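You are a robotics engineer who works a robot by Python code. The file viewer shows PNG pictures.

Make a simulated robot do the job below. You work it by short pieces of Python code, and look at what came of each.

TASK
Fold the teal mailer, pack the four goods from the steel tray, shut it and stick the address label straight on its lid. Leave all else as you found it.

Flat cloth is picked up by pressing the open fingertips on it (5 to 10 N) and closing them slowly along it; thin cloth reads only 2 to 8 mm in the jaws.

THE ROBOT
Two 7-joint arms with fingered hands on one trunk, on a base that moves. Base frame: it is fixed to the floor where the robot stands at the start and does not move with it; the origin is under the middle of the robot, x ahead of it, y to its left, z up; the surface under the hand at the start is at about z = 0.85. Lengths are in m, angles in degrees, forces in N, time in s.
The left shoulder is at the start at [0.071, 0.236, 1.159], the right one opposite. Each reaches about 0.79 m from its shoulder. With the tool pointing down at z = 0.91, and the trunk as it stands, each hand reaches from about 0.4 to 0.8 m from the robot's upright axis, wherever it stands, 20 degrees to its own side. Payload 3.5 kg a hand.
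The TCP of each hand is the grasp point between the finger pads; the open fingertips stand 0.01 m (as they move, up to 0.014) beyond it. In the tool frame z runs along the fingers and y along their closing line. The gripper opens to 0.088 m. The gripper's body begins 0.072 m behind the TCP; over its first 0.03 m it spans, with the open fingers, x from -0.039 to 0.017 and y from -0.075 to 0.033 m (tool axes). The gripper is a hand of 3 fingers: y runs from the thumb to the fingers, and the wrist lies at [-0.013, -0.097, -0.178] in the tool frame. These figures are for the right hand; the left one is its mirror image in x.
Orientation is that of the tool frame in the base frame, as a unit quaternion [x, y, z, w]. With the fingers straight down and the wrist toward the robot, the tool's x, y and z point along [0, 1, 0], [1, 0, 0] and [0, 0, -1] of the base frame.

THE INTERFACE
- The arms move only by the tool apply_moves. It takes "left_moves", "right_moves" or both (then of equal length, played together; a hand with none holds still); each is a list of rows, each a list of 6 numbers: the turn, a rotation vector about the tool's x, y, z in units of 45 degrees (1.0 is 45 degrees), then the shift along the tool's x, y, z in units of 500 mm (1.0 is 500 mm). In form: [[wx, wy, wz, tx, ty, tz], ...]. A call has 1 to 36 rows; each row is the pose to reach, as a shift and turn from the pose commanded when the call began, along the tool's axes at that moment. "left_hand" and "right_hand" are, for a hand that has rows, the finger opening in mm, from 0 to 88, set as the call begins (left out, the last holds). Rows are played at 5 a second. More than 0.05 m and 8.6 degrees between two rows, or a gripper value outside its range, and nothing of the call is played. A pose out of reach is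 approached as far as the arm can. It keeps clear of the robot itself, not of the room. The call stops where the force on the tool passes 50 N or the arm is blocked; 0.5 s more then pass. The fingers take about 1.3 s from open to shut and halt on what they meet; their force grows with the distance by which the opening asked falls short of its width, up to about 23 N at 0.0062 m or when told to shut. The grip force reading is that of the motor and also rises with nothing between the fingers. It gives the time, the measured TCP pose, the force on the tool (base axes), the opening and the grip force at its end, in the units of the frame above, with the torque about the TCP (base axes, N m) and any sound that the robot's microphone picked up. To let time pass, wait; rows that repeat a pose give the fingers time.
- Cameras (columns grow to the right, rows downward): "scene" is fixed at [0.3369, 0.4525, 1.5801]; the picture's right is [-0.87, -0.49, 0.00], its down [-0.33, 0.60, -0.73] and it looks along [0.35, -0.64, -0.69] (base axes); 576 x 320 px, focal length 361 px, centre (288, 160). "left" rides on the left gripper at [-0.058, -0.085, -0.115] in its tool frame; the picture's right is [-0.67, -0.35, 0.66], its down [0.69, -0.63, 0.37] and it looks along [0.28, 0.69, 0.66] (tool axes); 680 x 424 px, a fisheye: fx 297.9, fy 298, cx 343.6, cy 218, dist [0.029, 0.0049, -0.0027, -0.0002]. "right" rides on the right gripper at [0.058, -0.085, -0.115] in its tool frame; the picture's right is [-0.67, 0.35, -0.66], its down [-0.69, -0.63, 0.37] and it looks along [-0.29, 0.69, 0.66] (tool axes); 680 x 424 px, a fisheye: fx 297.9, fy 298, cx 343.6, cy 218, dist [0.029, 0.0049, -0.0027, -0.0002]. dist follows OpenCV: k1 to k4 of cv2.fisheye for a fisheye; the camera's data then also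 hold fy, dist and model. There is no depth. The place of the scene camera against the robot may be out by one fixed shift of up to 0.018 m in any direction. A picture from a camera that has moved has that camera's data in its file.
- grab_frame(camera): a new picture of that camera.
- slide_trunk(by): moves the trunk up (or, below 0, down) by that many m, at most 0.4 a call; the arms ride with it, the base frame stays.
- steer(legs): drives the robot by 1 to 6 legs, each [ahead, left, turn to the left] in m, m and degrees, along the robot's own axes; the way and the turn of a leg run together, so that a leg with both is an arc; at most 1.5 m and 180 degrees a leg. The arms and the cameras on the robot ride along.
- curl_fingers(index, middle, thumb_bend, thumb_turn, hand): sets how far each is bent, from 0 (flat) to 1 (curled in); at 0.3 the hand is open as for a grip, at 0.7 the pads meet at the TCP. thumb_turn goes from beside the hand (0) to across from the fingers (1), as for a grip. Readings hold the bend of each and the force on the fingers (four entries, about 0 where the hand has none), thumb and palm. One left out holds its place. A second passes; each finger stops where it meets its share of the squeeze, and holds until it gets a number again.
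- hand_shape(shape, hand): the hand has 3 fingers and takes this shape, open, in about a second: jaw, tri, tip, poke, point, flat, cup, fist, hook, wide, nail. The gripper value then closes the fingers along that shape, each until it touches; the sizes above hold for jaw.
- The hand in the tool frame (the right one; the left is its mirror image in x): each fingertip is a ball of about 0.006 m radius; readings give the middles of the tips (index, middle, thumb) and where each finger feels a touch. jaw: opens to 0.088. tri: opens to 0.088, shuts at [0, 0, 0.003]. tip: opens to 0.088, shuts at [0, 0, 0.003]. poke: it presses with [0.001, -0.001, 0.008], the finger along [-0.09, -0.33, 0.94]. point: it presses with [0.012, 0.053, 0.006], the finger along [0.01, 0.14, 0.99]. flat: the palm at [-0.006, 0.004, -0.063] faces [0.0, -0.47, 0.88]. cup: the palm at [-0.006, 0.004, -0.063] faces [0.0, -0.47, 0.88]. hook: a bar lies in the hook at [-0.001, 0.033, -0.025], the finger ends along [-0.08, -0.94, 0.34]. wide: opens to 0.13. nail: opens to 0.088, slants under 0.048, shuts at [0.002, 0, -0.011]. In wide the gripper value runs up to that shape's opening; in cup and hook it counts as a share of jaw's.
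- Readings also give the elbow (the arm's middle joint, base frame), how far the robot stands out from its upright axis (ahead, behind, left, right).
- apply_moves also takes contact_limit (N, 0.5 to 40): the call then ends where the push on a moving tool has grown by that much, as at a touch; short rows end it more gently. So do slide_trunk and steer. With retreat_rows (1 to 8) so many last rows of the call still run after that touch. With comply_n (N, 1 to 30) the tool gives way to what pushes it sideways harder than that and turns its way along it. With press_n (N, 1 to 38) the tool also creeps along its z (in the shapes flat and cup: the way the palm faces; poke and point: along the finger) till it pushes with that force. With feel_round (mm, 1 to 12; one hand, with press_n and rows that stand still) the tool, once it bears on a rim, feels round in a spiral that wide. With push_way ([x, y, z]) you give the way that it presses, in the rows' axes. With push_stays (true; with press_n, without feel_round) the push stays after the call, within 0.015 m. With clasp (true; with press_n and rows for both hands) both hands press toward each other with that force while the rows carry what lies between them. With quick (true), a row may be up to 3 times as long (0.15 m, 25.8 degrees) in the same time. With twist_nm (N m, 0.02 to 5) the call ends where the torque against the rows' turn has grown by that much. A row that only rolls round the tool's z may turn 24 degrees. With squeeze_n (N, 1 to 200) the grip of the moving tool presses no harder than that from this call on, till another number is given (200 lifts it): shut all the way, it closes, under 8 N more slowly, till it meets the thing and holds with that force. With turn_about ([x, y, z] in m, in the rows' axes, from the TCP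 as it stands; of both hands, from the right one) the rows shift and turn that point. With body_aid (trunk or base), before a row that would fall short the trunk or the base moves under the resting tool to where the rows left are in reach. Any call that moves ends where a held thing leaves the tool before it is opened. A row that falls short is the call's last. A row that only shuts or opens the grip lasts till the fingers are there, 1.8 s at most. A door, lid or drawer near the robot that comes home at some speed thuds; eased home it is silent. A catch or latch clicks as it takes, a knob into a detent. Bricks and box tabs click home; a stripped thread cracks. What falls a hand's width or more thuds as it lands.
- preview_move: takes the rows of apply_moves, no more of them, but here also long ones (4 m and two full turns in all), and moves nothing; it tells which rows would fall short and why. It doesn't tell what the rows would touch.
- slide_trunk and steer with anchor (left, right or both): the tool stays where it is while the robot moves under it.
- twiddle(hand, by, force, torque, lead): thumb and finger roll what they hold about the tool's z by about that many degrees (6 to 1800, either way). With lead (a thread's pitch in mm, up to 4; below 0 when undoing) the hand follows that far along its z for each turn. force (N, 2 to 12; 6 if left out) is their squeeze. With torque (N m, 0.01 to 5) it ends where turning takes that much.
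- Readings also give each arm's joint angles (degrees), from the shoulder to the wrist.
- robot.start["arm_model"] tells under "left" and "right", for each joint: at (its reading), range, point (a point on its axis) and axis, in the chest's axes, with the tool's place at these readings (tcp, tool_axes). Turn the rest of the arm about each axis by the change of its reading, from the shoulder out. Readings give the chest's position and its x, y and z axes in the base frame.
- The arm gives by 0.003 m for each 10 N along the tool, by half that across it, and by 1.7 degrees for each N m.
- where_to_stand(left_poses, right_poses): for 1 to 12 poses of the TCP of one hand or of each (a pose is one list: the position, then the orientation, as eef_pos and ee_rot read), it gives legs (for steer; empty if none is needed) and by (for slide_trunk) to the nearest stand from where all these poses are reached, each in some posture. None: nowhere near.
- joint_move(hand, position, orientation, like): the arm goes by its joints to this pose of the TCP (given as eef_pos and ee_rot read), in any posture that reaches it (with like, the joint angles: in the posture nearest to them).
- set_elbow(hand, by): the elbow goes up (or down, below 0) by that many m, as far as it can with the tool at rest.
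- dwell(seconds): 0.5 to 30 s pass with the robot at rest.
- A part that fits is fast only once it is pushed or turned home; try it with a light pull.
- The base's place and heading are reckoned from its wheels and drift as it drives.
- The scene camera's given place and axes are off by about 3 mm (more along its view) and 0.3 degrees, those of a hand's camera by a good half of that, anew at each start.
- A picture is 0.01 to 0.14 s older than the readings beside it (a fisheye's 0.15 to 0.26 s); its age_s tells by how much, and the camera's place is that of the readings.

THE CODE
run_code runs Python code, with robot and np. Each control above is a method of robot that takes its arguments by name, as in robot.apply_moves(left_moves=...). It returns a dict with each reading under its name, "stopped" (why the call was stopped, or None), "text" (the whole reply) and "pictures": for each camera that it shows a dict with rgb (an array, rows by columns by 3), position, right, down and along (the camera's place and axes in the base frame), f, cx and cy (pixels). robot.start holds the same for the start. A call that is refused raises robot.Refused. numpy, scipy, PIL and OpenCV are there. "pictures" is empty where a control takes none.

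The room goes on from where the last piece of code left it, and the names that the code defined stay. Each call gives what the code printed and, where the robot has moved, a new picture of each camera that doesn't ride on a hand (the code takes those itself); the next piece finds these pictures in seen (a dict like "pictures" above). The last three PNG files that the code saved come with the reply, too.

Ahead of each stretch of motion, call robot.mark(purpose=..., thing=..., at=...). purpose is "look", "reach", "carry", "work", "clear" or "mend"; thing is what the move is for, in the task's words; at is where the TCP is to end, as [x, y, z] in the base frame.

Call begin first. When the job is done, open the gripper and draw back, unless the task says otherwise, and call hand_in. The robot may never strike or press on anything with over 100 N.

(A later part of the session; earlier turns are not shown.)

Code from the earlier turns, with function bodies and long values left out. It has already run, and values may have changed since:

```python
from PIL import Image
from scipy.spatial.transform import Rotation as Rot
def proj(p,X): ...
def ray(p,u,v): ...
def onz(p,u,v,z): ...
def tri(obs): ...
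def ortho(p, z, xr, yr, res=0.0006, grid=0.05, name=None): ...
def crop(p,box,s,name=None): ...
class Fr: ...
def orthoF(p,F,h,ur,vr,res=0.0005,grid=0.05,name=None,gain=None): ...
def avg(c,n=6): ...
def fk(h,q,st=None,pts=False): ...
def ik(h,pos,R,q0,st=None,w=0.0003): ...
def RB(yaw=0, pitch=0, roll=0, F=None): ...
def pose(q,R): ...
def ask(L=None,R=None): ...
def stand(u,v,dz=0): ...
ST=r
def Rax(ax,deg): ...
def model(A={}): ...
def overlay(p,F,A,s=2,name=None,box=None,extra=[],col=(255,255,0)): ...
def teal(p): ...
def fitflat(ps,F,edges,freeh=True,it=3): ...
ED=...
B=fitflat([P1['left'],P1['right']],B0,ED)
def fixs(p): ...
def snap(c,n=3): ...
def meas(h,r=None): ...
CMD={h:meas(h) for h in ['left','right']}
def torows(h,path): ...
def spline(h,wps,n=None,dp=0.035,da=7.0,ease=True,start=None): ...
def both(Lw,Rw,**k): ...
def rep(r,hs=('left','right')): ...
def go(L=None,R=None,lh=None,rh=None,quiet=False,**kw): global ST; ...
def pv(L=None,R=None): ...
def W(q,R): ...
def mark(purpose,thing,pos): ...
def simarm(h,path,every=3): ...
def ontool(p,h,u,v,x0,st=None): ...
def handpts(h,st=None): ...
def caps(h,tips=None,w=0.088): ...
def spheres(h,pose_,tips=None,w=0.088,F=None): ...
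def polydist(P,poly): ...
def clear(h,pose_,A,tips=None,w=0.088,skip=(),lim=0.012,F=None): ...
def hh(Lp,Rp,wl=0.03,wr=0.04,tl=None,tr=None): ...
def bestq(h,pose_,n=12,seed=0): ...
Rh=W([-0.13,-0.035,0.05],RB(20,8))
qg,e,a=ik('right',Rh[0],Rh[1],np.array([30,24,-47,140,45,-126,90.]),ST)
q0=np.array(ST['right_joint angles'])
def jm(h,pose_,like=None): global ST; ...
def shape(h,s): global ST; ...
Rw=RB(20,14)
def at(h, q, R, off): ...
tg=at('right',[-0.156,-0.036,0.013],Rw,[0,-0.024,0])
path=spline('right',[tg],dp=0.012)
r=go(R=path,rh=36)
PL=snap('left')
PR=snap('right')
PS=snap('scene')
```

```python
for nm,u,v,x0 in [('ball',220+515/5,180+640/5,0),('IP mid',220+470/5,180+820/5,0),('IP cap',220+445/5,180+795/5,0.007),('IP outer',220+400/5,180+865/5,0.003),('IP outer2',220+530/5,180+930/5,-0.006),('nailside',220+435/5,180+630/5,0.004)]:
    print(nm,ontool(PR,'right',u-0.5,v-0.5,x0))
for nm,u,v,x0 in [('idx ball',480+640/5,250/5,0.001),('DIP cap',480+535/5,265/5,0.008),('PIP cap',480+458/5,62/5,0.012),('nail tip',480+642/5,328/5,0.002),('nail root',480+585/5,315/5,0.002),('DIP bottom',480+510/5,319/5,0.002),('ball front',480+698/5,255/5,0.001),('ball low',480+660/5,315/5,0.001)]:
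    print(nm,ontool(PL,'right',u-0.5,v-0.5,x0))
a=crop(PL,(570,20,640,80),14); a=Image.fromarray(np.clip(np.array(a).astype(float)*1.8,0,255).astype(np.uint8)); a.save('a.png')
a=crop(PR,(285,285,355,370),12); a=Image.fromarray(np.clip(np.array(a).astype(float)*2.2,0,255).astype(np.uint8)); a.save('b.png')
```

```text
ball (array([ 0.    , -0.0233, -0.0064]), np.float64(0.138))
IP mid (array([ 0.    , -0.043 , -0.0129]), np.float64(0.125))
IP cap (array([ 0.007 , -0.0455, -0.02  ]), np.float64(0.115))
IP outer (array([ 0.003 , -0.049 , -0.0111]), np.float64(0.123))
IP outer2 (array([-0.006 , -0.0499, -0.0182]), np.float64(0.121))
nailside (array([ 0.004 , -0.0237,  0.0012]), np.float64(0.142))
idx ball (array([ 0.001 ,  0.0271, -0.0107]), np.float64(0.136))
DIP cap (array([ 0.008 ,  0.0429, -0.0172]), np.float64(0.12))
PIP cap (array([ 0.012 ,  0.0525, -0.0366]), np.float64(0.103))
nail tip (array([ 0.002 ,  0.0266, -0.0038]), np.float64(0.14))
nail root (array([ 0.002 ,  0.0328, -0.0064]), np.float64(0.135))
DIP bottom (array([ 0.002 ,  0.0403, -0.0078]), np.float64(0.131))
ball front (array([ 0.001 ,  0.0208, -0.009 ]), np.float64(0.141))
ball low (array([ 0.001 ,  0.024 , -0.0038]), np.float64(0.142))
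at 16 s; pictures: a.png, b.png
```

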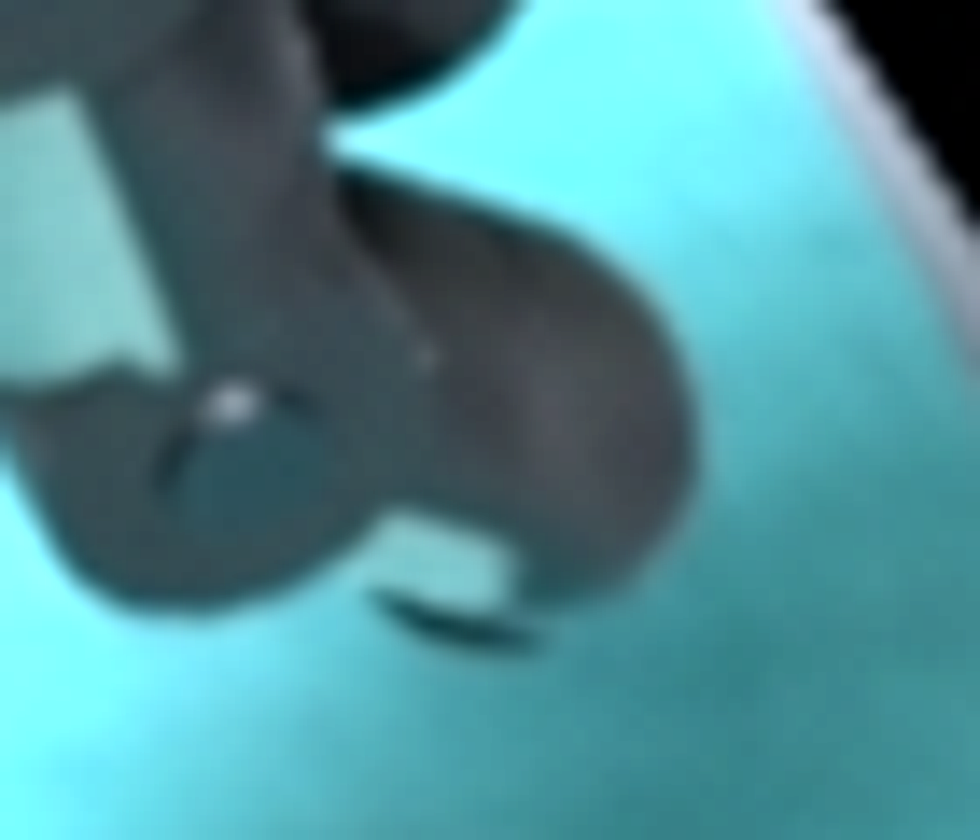

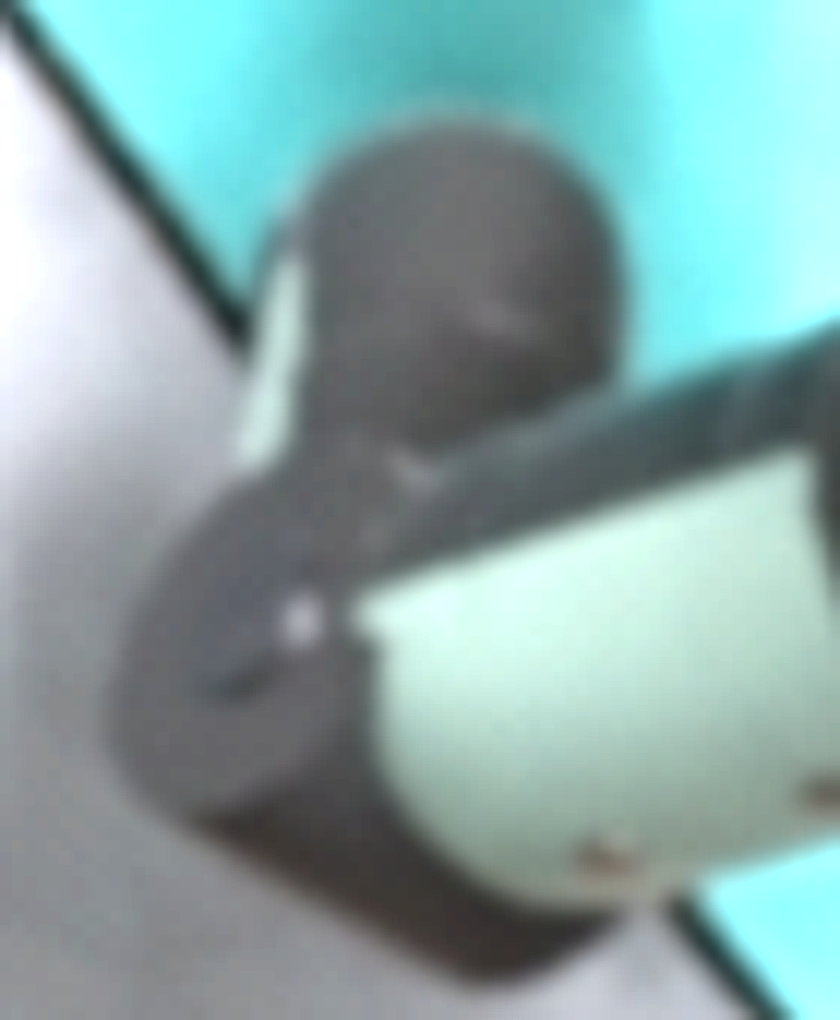

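```python
TH=np.array([0.0003,-0.0243,-0.0123])
Rw=RB(20,8)
tg=at('right',[-0.155,-0.036,0.008],Rw,TH)
mark('reach','teal mailer (front wall)',tg[0])
r=go(R=spline('right',[tg],dp=0.008))
path=[at('right',[u,-0.036,0.008],Rw,TH) for u in [-0.155,-0.155,-0.155,-0.153,-0.150,-0.147,-0.1445,-0.142,-0.140]]
mark('work','teal mailer (front wall)',path[-1][0])
r=go(R=path,press_n=3)
print(r['text'])
PL=snap('left'); PR=snap('right'); PS=snap('scene')
crop(PR,(220,180,440,380),5,'a.png'); crop(PL,(480,0,680,200),5,'c.png')
```

```text
R tcp [-0.1307 -0.0275 -0.0003] err [-0.1 -0.   0.5] F [-1.   0.3 -0.2] w 0.0369 g 0.0 ff [0.0, 0.0, 0.1, 0.0, 0.0, 0.1] 
   tips [[-0.1101, -0.0184, 0.0138], [-0.1359, -0.0362, 0.0384], [-0.156, -0.0365, 0.0079]] q [31, 29, -55, 136, 38, -115, 93] elb [-0.28 -0.34  0.05]
t 17.0 | left_touch: [-, [0.0063, 0.0146, 0.0096], [-0.0033, -0.0217, 0.0102]] | right joints allow a turn about the tool's z of: [50.0, -320.0]
R tcp [-0.1172 -0.0283 -0.0041] err [0. 0. 0.] F [-4.8 -2.   1.7] w 0.0377 g 0.0 ff [0.0, 0.1, 0.1, 0.0, 5.9, 0.0] 
   tips [[-0.0965, -0.0192, 0.01], [-0.1222, -0.0371, 0.0346], [-0.1435, -0.0371, 0.0034]] q [32, 30, -54, 134, 39, -112, 91] elb [-0.27 -0.35  0.06]
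t 19.3 | left_touch: [[-0.0085, 0.0168, 0.01], -, [-0.0017, -0.018, 0.0102]] | right_touch: [-, -, [-0.0013, -0.0241, -0.0043]] | right joints allow a turn about the tool's z of: [50.0, -320.0]
time: 19.3
left_eef_pos: [0.7159, 0.0474, 0.8619]
left_ee_rot: [0.974, 0.226, 0.002, 0.001]
left_force: [1.6, -0.3, 8.7]
left_still pressing with: 8
left_ft_torque: [0.02, 0.04, -0.03]
left_gripper_width: 0.0206
left_grip_force: 0.0
left_shape: jaw
left_bend: [0.6, 0.61, 0.61, 1.0]
left_finger forces: [2.5, 0.0, 0.0, 0.0, 6.7, 0.0]
left_fingertips: [[-0.0051, 0.0167, 0.0027], [0.0091, 0.0158, 0.0027], [0.0005, -0.0156, 0.0021]]
left_touch: [[-0.0085, 0.0168, 0.01], -, [-0.0017, -0.018, 0.0102]]
left_joint angles: [40.1, 15.9, -23.1, 101.5, 65.9, -101.1, 26.9]
left_elbow: [0.5374, 0.3522, 0.9179]
right_eef_pos: [0.5656, 0.0041, 0.8491]
right_ee_rot: [0.697, 0.714, 0.05, 0.046]
right_force: [-5.2, -0.4, 1.7]
right_ft_torque: [0.0, 0.05, -0.02]
right_gripper_width: 0.0377
right_grip_force: 0.0
right_shape: nail
right_bend: [0.62, 0.93, 0.39, 1.0]
right_finger forces: [0.0, 0.1, 0.1, 0.0, 5.9, 0.0]
right_fingertips: [[0.0015, 0.0242, -0.0109], [-0.0064, -0.0024, -0.0394], [0.0008, -0.0265, -0.0112]]
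right_touch: [-, -, [-0.0013, -0.0241, -0.0043]]
right_joint angles: [32.3, 29.8, -53.7, 133.8, 38.8, -112.1, 91.0]
right_elbow: [0.3189, -0.2482, 0.9087]
right joints allow a turn about the tool's z of: [50.0, -320.0]
trunk travel left (down, up): [-0.23, 0.225]
robot x, y, heading: [0.2196, 0.1507, -16.2]
stands out: [0.549, 0.265, 0.35, 0.421]
chest position: [0.232, 0.1443, 1.1533]
chest axes: [[0.9516, -0.2762, -0.135], [0.2788, 0.9603, 0.0004], [0.1295, -0.038, 0.9909]]
stops so far: 1
at 19 s; pictures: scene, a.png, c.png
```

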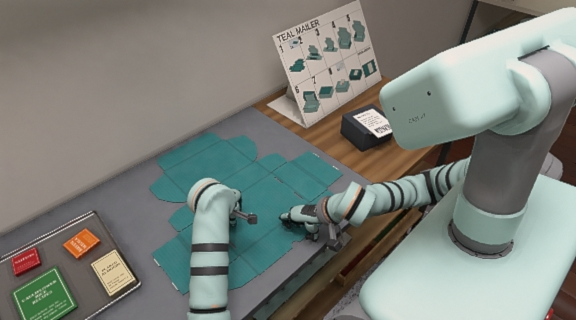

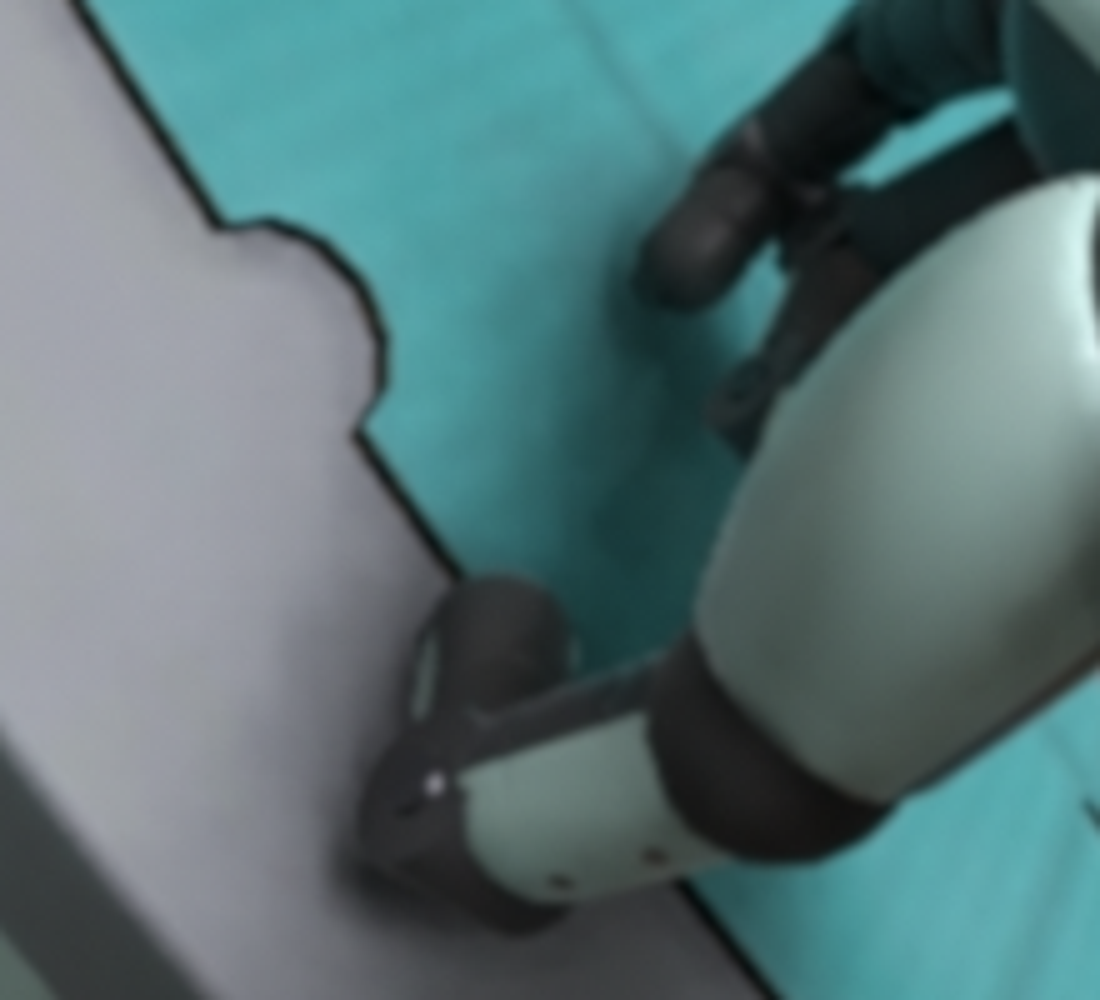

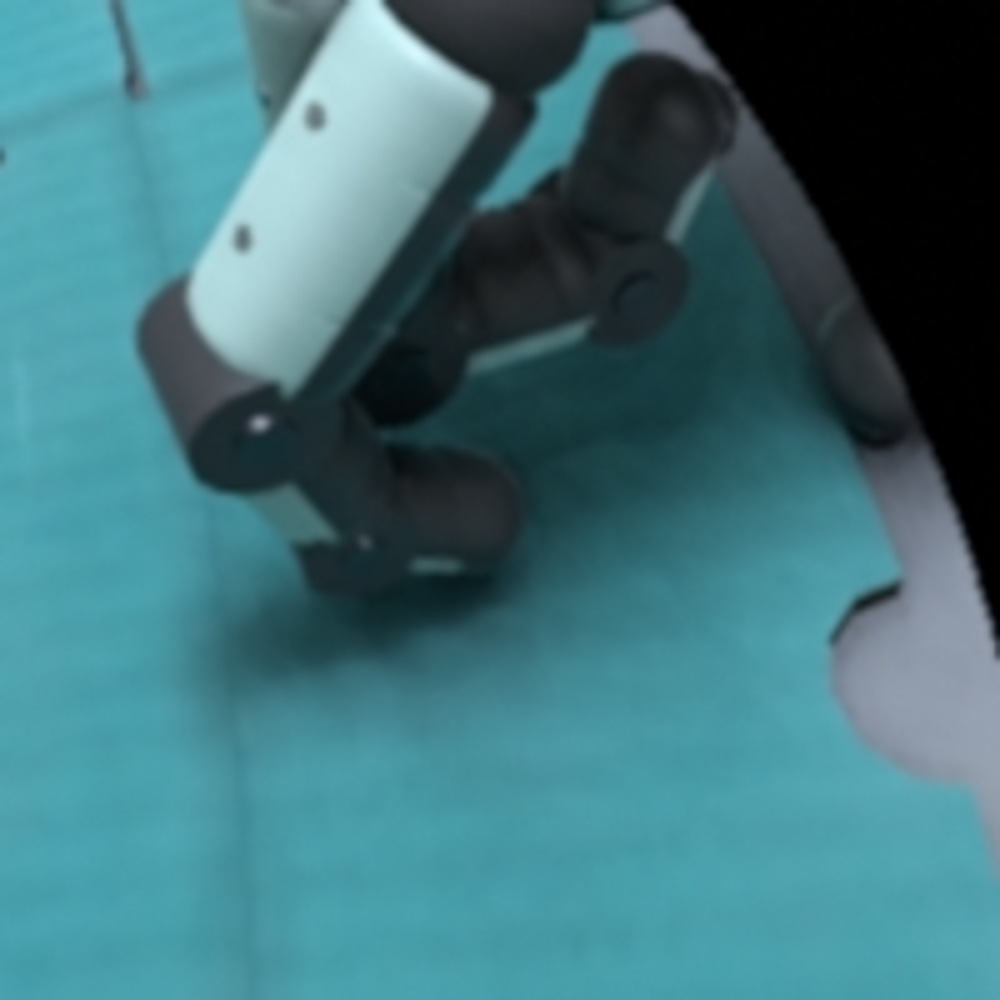

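```python
Fn=fitflat([PS],B,ED,freeh=False); print(B.l(Fn.o),Fn.yaw-B.yaw)
overlay(PS,Fn,{},4,'a.png',box=(130,110,380,310)); overlay(PR,Fn,{},2,'b.png')
a=crop(PL,(625,50,680,110),14); a=Image.fromarray(np.clip(np.array(a).astype(float)*2.2,0,255).astype(np.uint8)); a.save('c.png')
```

```text
n 109 rms 0.00065 grow 3e-05 [ 0.6904 -0.008   0.8532] -17.32
[0.00496732 0.00026183 0.        ] 1.3659084783781097
at 19 s; pictures: a.png, b.png, c.png
```

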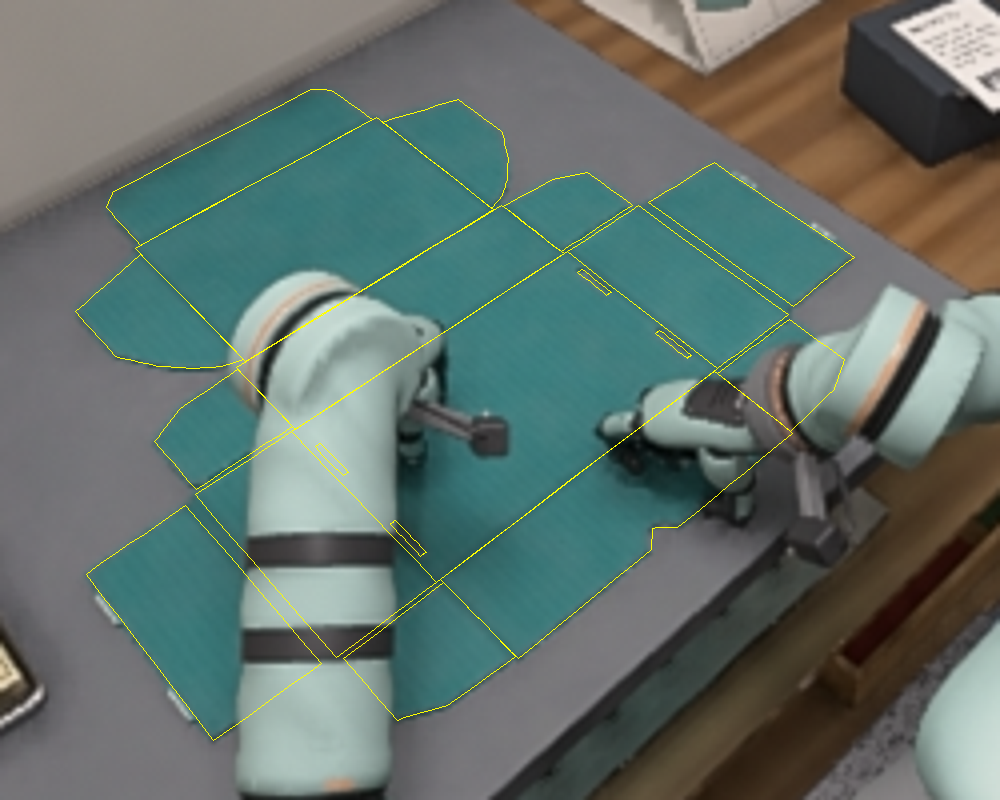

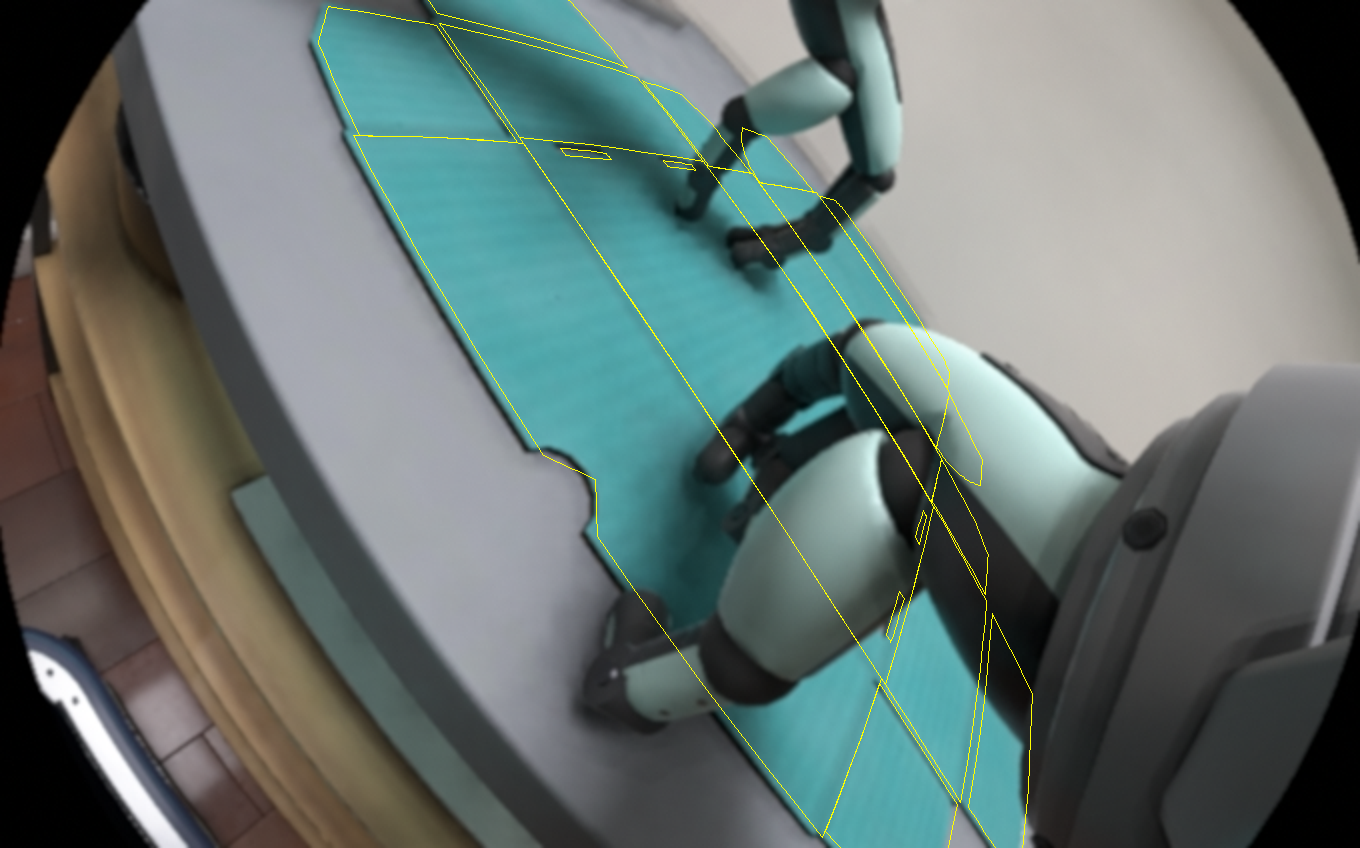

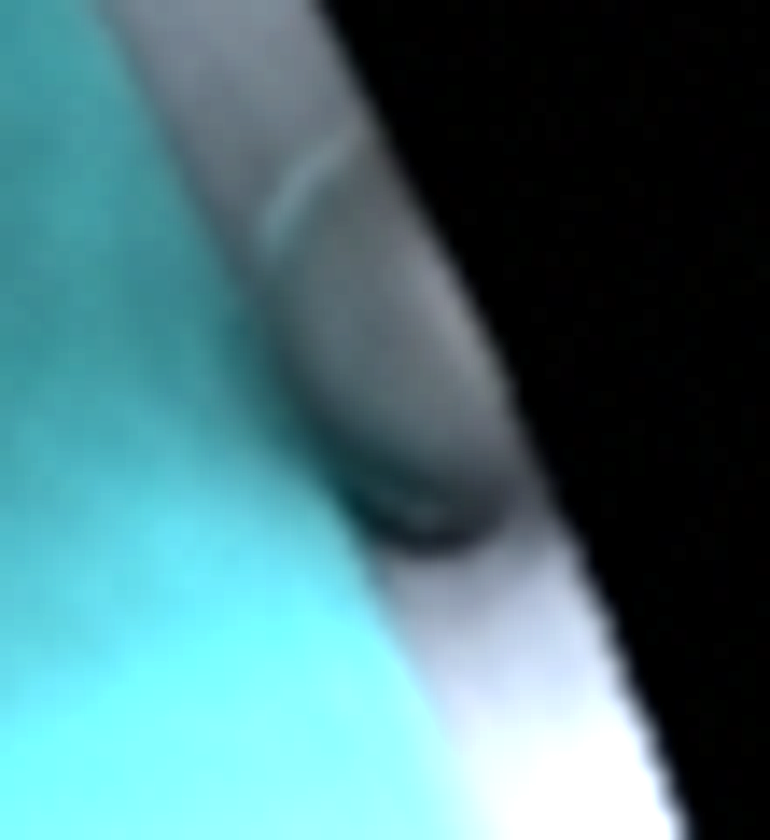

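```python
B=Fr([Fn.o[0]-0.0008,Fn.o[1]+0.0003,0.852],Fn.yaw)
p0,R0r=CMD['right']; print(B.l(p0))
def arcp(th,rad=0.069,dr=0): 
    t=np.radians(th); return (p0+B.R@np.array([rad-(rad+dr)*np.cos(t),0,(rad+dr)*np.sin(t)]),R0r)
path=[arcp(t,dr=d) for t,d in [(2,0),(5,0.0002),(10,0.0004),(16,0.0005),(23,0.0005),(30,0.0005)]]
mark('work','teal mailer (front wall)',path[-1][0])
r=go(R=path)
print(r['left_force'])
PL=snap('left'); PR=snap('right'); PS=snap('scene')
overlay(PR,B,{'front':30},2,'b.png'); overlay(PL,B,{'front':30},2,'c.png')
```

```text
[-0.12193132 -0.02567603 -0.0029    ]
R tcp [-0.1096 -0.024   0.0311] err [ 3.6  1.7 -0.7] F [-0.4 -0.4  0.8] w 0.036 g 0.0 ff [0.1, 0.0, 0.1, 0.0, 0.1, 0.0] 
   tips [[-0.0888, -0.0155, 0.0453], [-0.115, -0.0327, 0.0698], [-0.1338, -0.0322, 0.04]] q [34, 27, -48, 136, 47, -120, 91] elb [-0.27 -0.32  0.06]
t 21.0 | left_touch: [[-0.0079, 0.0164, 0.0103], -, [-0.0032, -0.021, 0.0106]] | right joints allow a turn about the tool's z of: [50.0, -320.0]
[1.4, 1.3, 8.4]
at 21 s; pictures: scene, b.png, c.png
```

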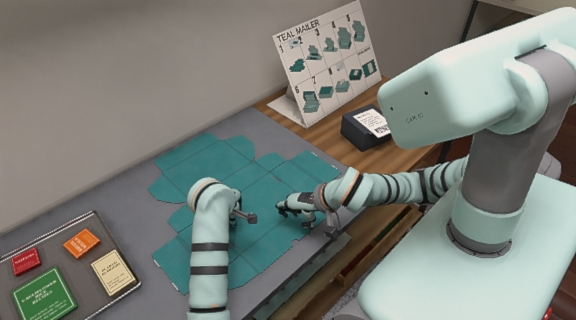

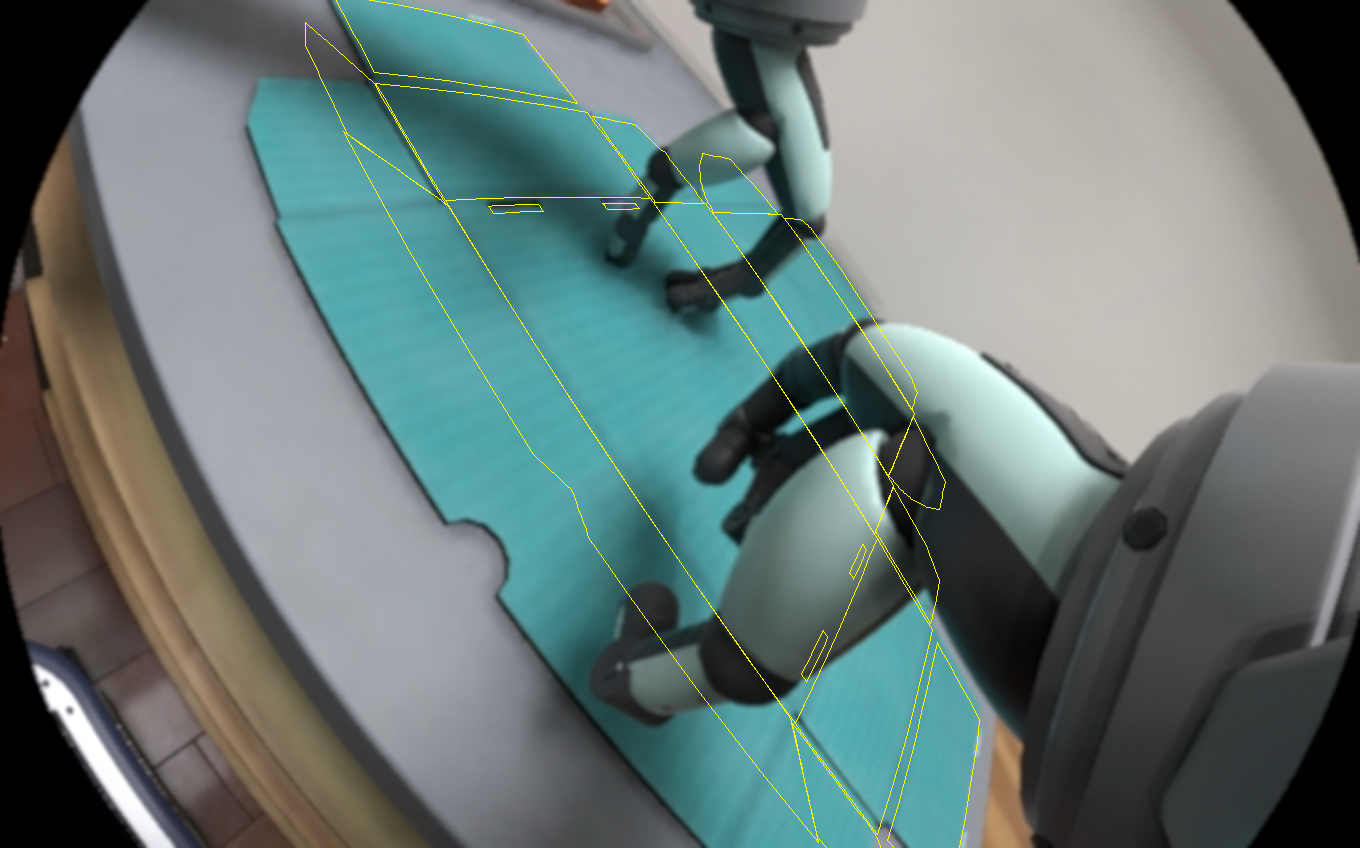

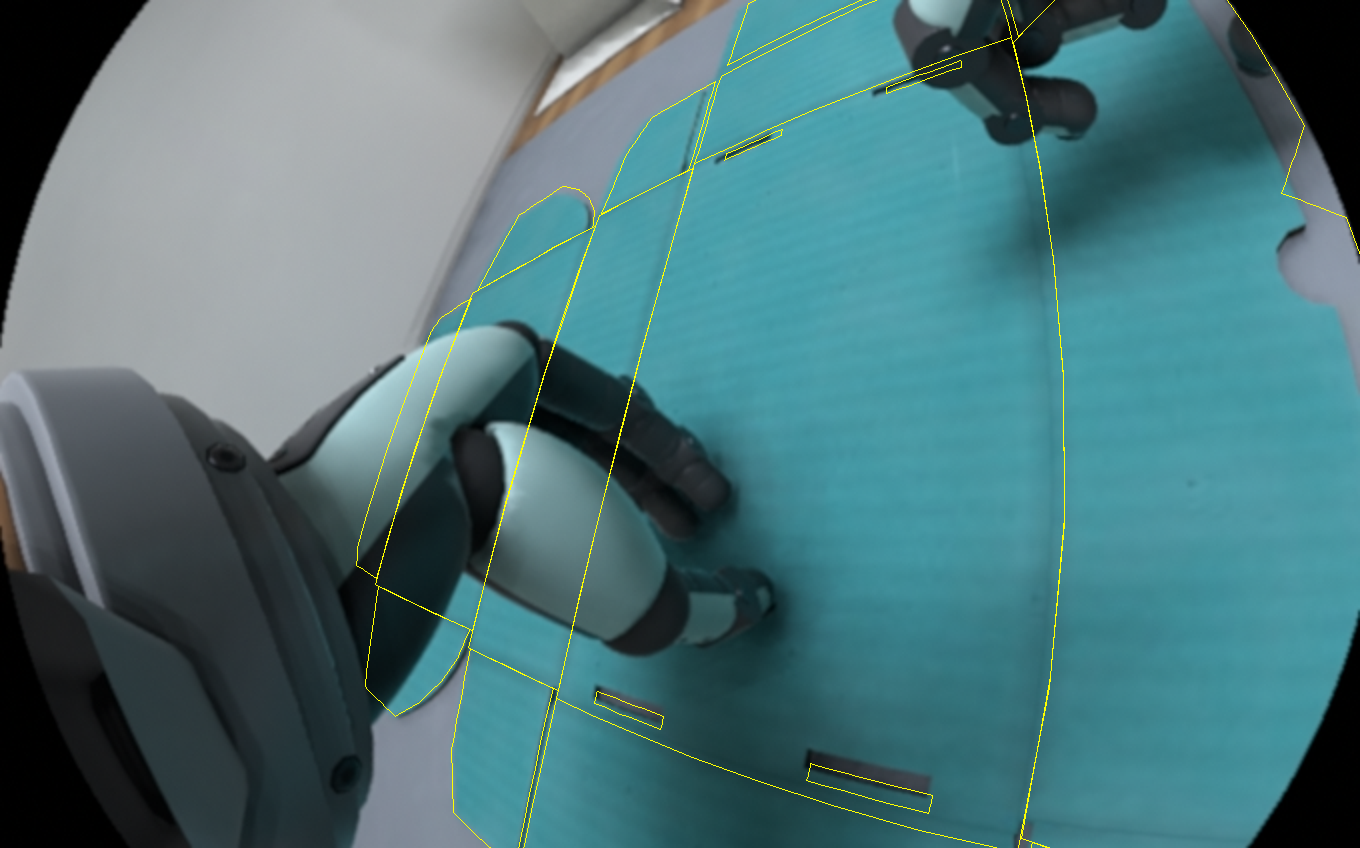

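```python
_z=0.8532
def fitscene(PS,edges,F=None):
    F=F or B
    Fn=fitflat([PS],Fr([F.o[0],F.o[1],_z],F.yaw),edges,freeh=False)
    return Fr([Fn.o[0]-0.0004,Fn.o[1]+0.0002,0.852],Fn.yaw)
Bn=fitscene(PS,ED); print(B.l(Bn.o),Bn.yaw-B.yaw); B=Bn
orthoF(PR,B,-0.002,(-0.25,-0.05),(-0.1,0.3),0.0003,grid=0.02,name='a.png')
orthoF(PS,B,-0.001,(-0.25,0.05),(-0.35,0.3),0.0005,grid=0.02,name='b.png')
rep(ST)
```

```text
n 103 rms 0.00048 grow -5e-05 [ 0.6936 -0.0083  0.8532] -16.28
[0.00351732 0.00061678 0.        ] 1.0367900386118691
L tcp [0.0065 0.0594 0.0097] err [-0.2  0.3 -2.4] F [1.  1.6 8.4] w 0.0224 g 0.1 ff [0.7, 0.0, 0.0, 0.0, 8.0, 0.1] 
   tips [[0.0142, 0.0448, 0.0068], [0.0239, 0.0539, 0.007], [-0.0055, 0.073, 0.0067]] q [40, 16, -23, 102, 66, -101, 27] elb [-0.25  0.3   0.06]
R tcp [-0.1135 -0.0226  0.0311] err [ 3.6  1.6 -0.7] F [-0.4 -0.4  0.8] w 0.036 g 0.0 ff [0.1, 0.0, 0.1, 0.0, 0.1, 0.0] 
   tips [[-0.0925, -0.0144, 0.0453], [-0.1191, -0.0312, 0.0698], [-0.1379, -0.0303, 0.04]] q [34, 27, -48, 136, 47, -120, 91] elb [-0.28 -0.32  0.06]
t 21.0 | left_touch: [[-0.0079, 0.0164, 0.0103], -, [-0.0032, -0.021, 0.0106]] | right joints allow a turn about the tool's z of: [50.0, -320.0]
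at 21 s; pictures: a.png, b.png
```

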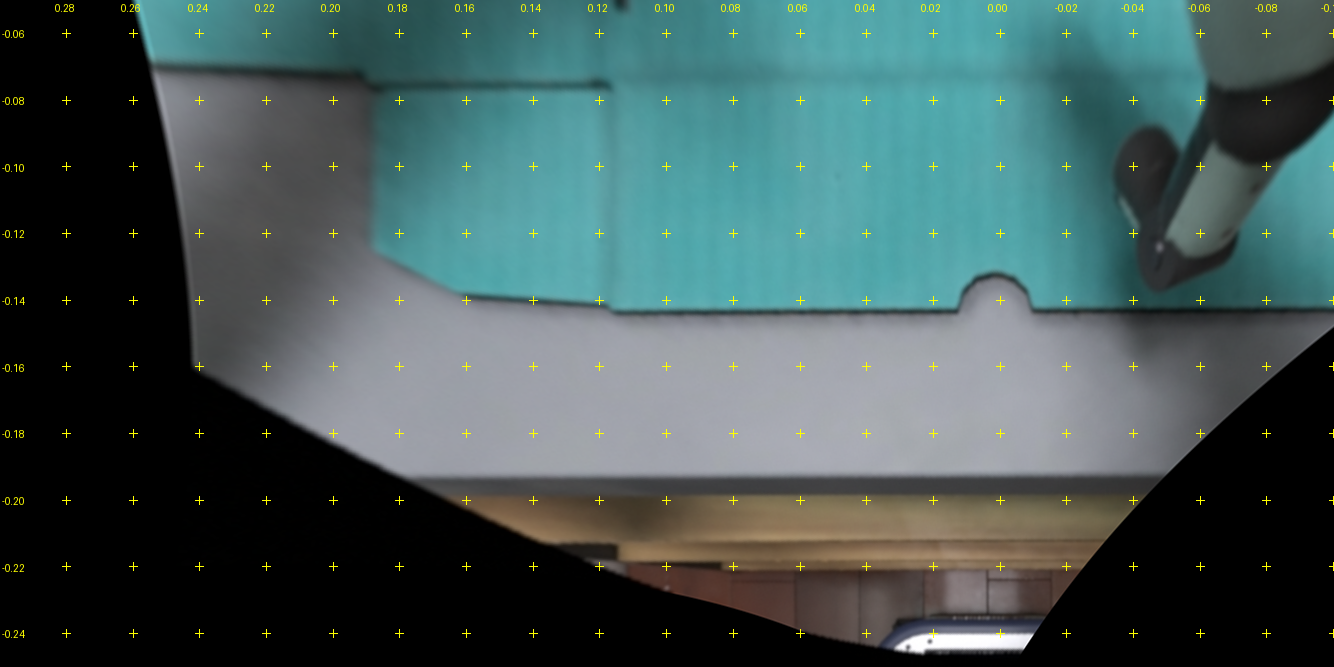

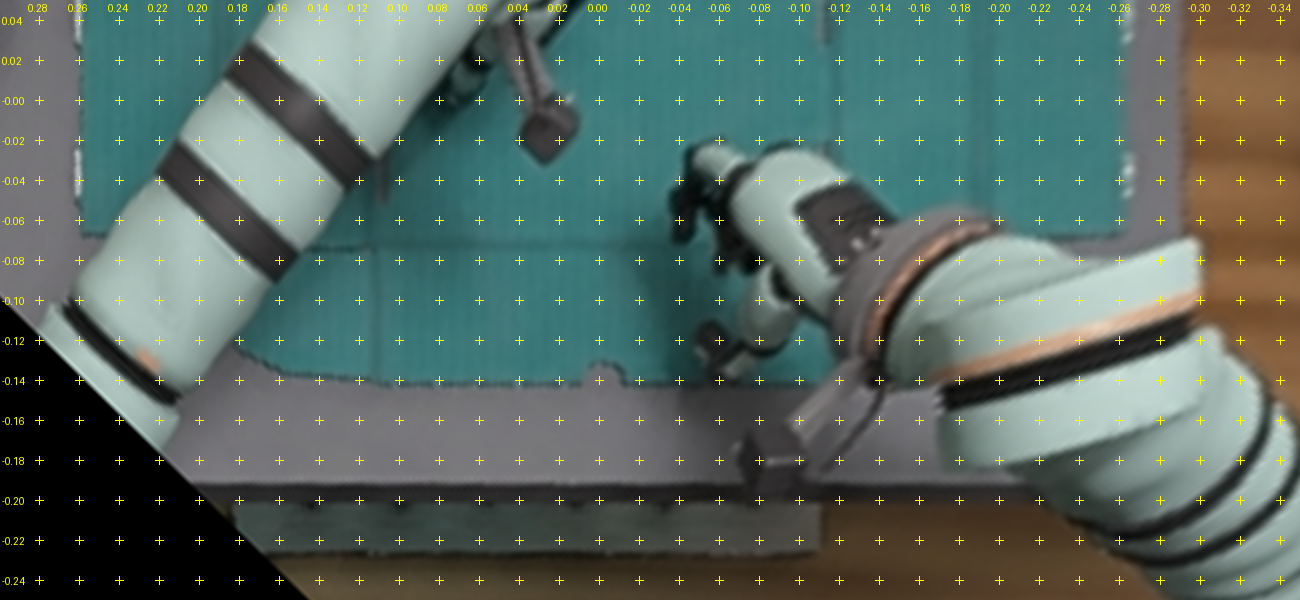

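```python
T=Fr(B.o,B.yaw); EDGE=-0.192
RL=RB(-55,1)
Lh=W([-0.008,0.055,0.013],RL)
mark('mend','teal mailer (hold its floor with the pads)',Lh[0])
CMD['left']=meas('left')
p,R_=CMD['left']
r=go(L=spline('left',[(p+[0,0,0.014],R_),W([-0.006,0.056,0.022],RL),Lh],dp=0.01),lh=88)
r=go(L=[Lh]*4,press_n=9,push_stays=True)
```

```text
L tcp [-0.0084  0.0545  0.011 ] err [-0.4 -0.5 -2. ] F [-0.3 -0.4  0. ] w 0.0834 g 0.0 ff [0.0, 0.1, 0.0, 0.0, 0.0, 0.1] 
   tips [[0.0168, 0.0112, 0.0092], [0.0278, 0.019, 0.0091], [-0.0369, 0.0948, 0.0098]] q [39, 17, -24, 104, 70, -100, 21] elb [-0.26  0.31  0.06]
t 23.2 | left joints allow a turn about the tool's z of: [250.0, -80.0]
L tcp [-0.0083  0.0529  0.0091] err [0. 0. 0.] F [-0.   1.1  9.8] w 0.0872 g 0.1 ff [0.0, 6.8, 0.1, 0.0, 3.2, 0.0] 
   tips [[0.0169, 0.0097, 0.0077], [0.028, 0.0175, 0.0076], [-0.0377, 0.0935, 0.0068]] q [38, 17, -24, 103, 70, -99, 21] elb [-0.26  0.31  0.06]
t 24.3 | left_touch: [-, [0.0074, 0.0511, 0.0085], [-0.0002, -0.0507, 0.0058]] | left joints allow a turn about the tool's z of: [250.0, -80.0]
at 24 s; pictures: scene
```

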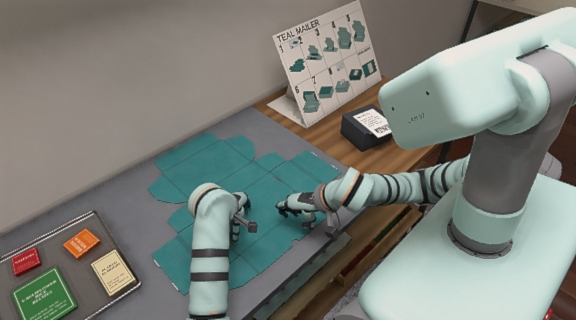

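```python
def drive(legs,**kw):
    global ST
    old=ST
    r=robot.steer(legs=legs,**kw); ST=r
    for h in ['left','right']:
        p0_,R0_=meas(h,old); p1_,R1_=meas(h,r); dR=R1_@R0_.T
        CMD[h]=(p1_+dR@(CMD[h][0]-p0_),dR@CMD[h][1]) if not r['stopped'] else (p1_,R1_)
    print(r['robot x, y, heading'],r['stopped']); return r
mark('carry','teal mailer (draw it over the table edge)',CMD['left'][0]+B.R@[-0.11,0,0])
r=drive([[-0.11,0,0]])
rep(r); print(r.get('left_still pressing with'))
PS=snap('scene'); PR=snap('right'); PL=snap('left')
Bg=Fr(B.w([-0.11,0,0]),B.yaw)
overlay(PS,Bg,{},4,'a.png',box=(150,120,400,320)); overlay(PR,Bg,{},2,'b.png'); overlay(PL,Bg,{},2,'c.png')
```

```text
[0.117, 0.1819, -16.0] None
L tcp [-0.1192  0.0543  0.0089] err [0. 0. 0.] F [-4.1 -0.2  9.3] w 0.0798 g 0.0 ff [0.0, 7.9, 0.1, 0.0, 2.2, 0.0] 
   tips [[-0.0943, 0.0108, 0.0075], [-0.0833, 0.0186, 0.0074], [-0.149, 0.0947, 0.0076]] q [39, 17, -24, 103, 71, -100, 20] elb [-0.36  0.31  0.06]
R tcp [-0.2241 -0.0239  0.0305] err [ 2.   0.9 -0.8] F [-0.3  0.2 -0.1] w 0.036 g 0.0 ff [0.1, 0.0, 0.0, 0.0, 0.1, 0.0] 
   tips [[-0.2031, -0.0158, 0.0447], [-0.2296, -0.0325, 0.0692], [-0.2485, -0.0317, 0.0394]] q [34, 27, -48, 135, 47, -120, 91] elb [-0.39 -0.32  0.06]
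t 26.1 | left_touch: [-, [0.0086, 0.053, 0.0088], [-0.0003, -0.053, 0.0061]]
None
at 27 s; pictures: scene, a.png, b.png, c.png
```

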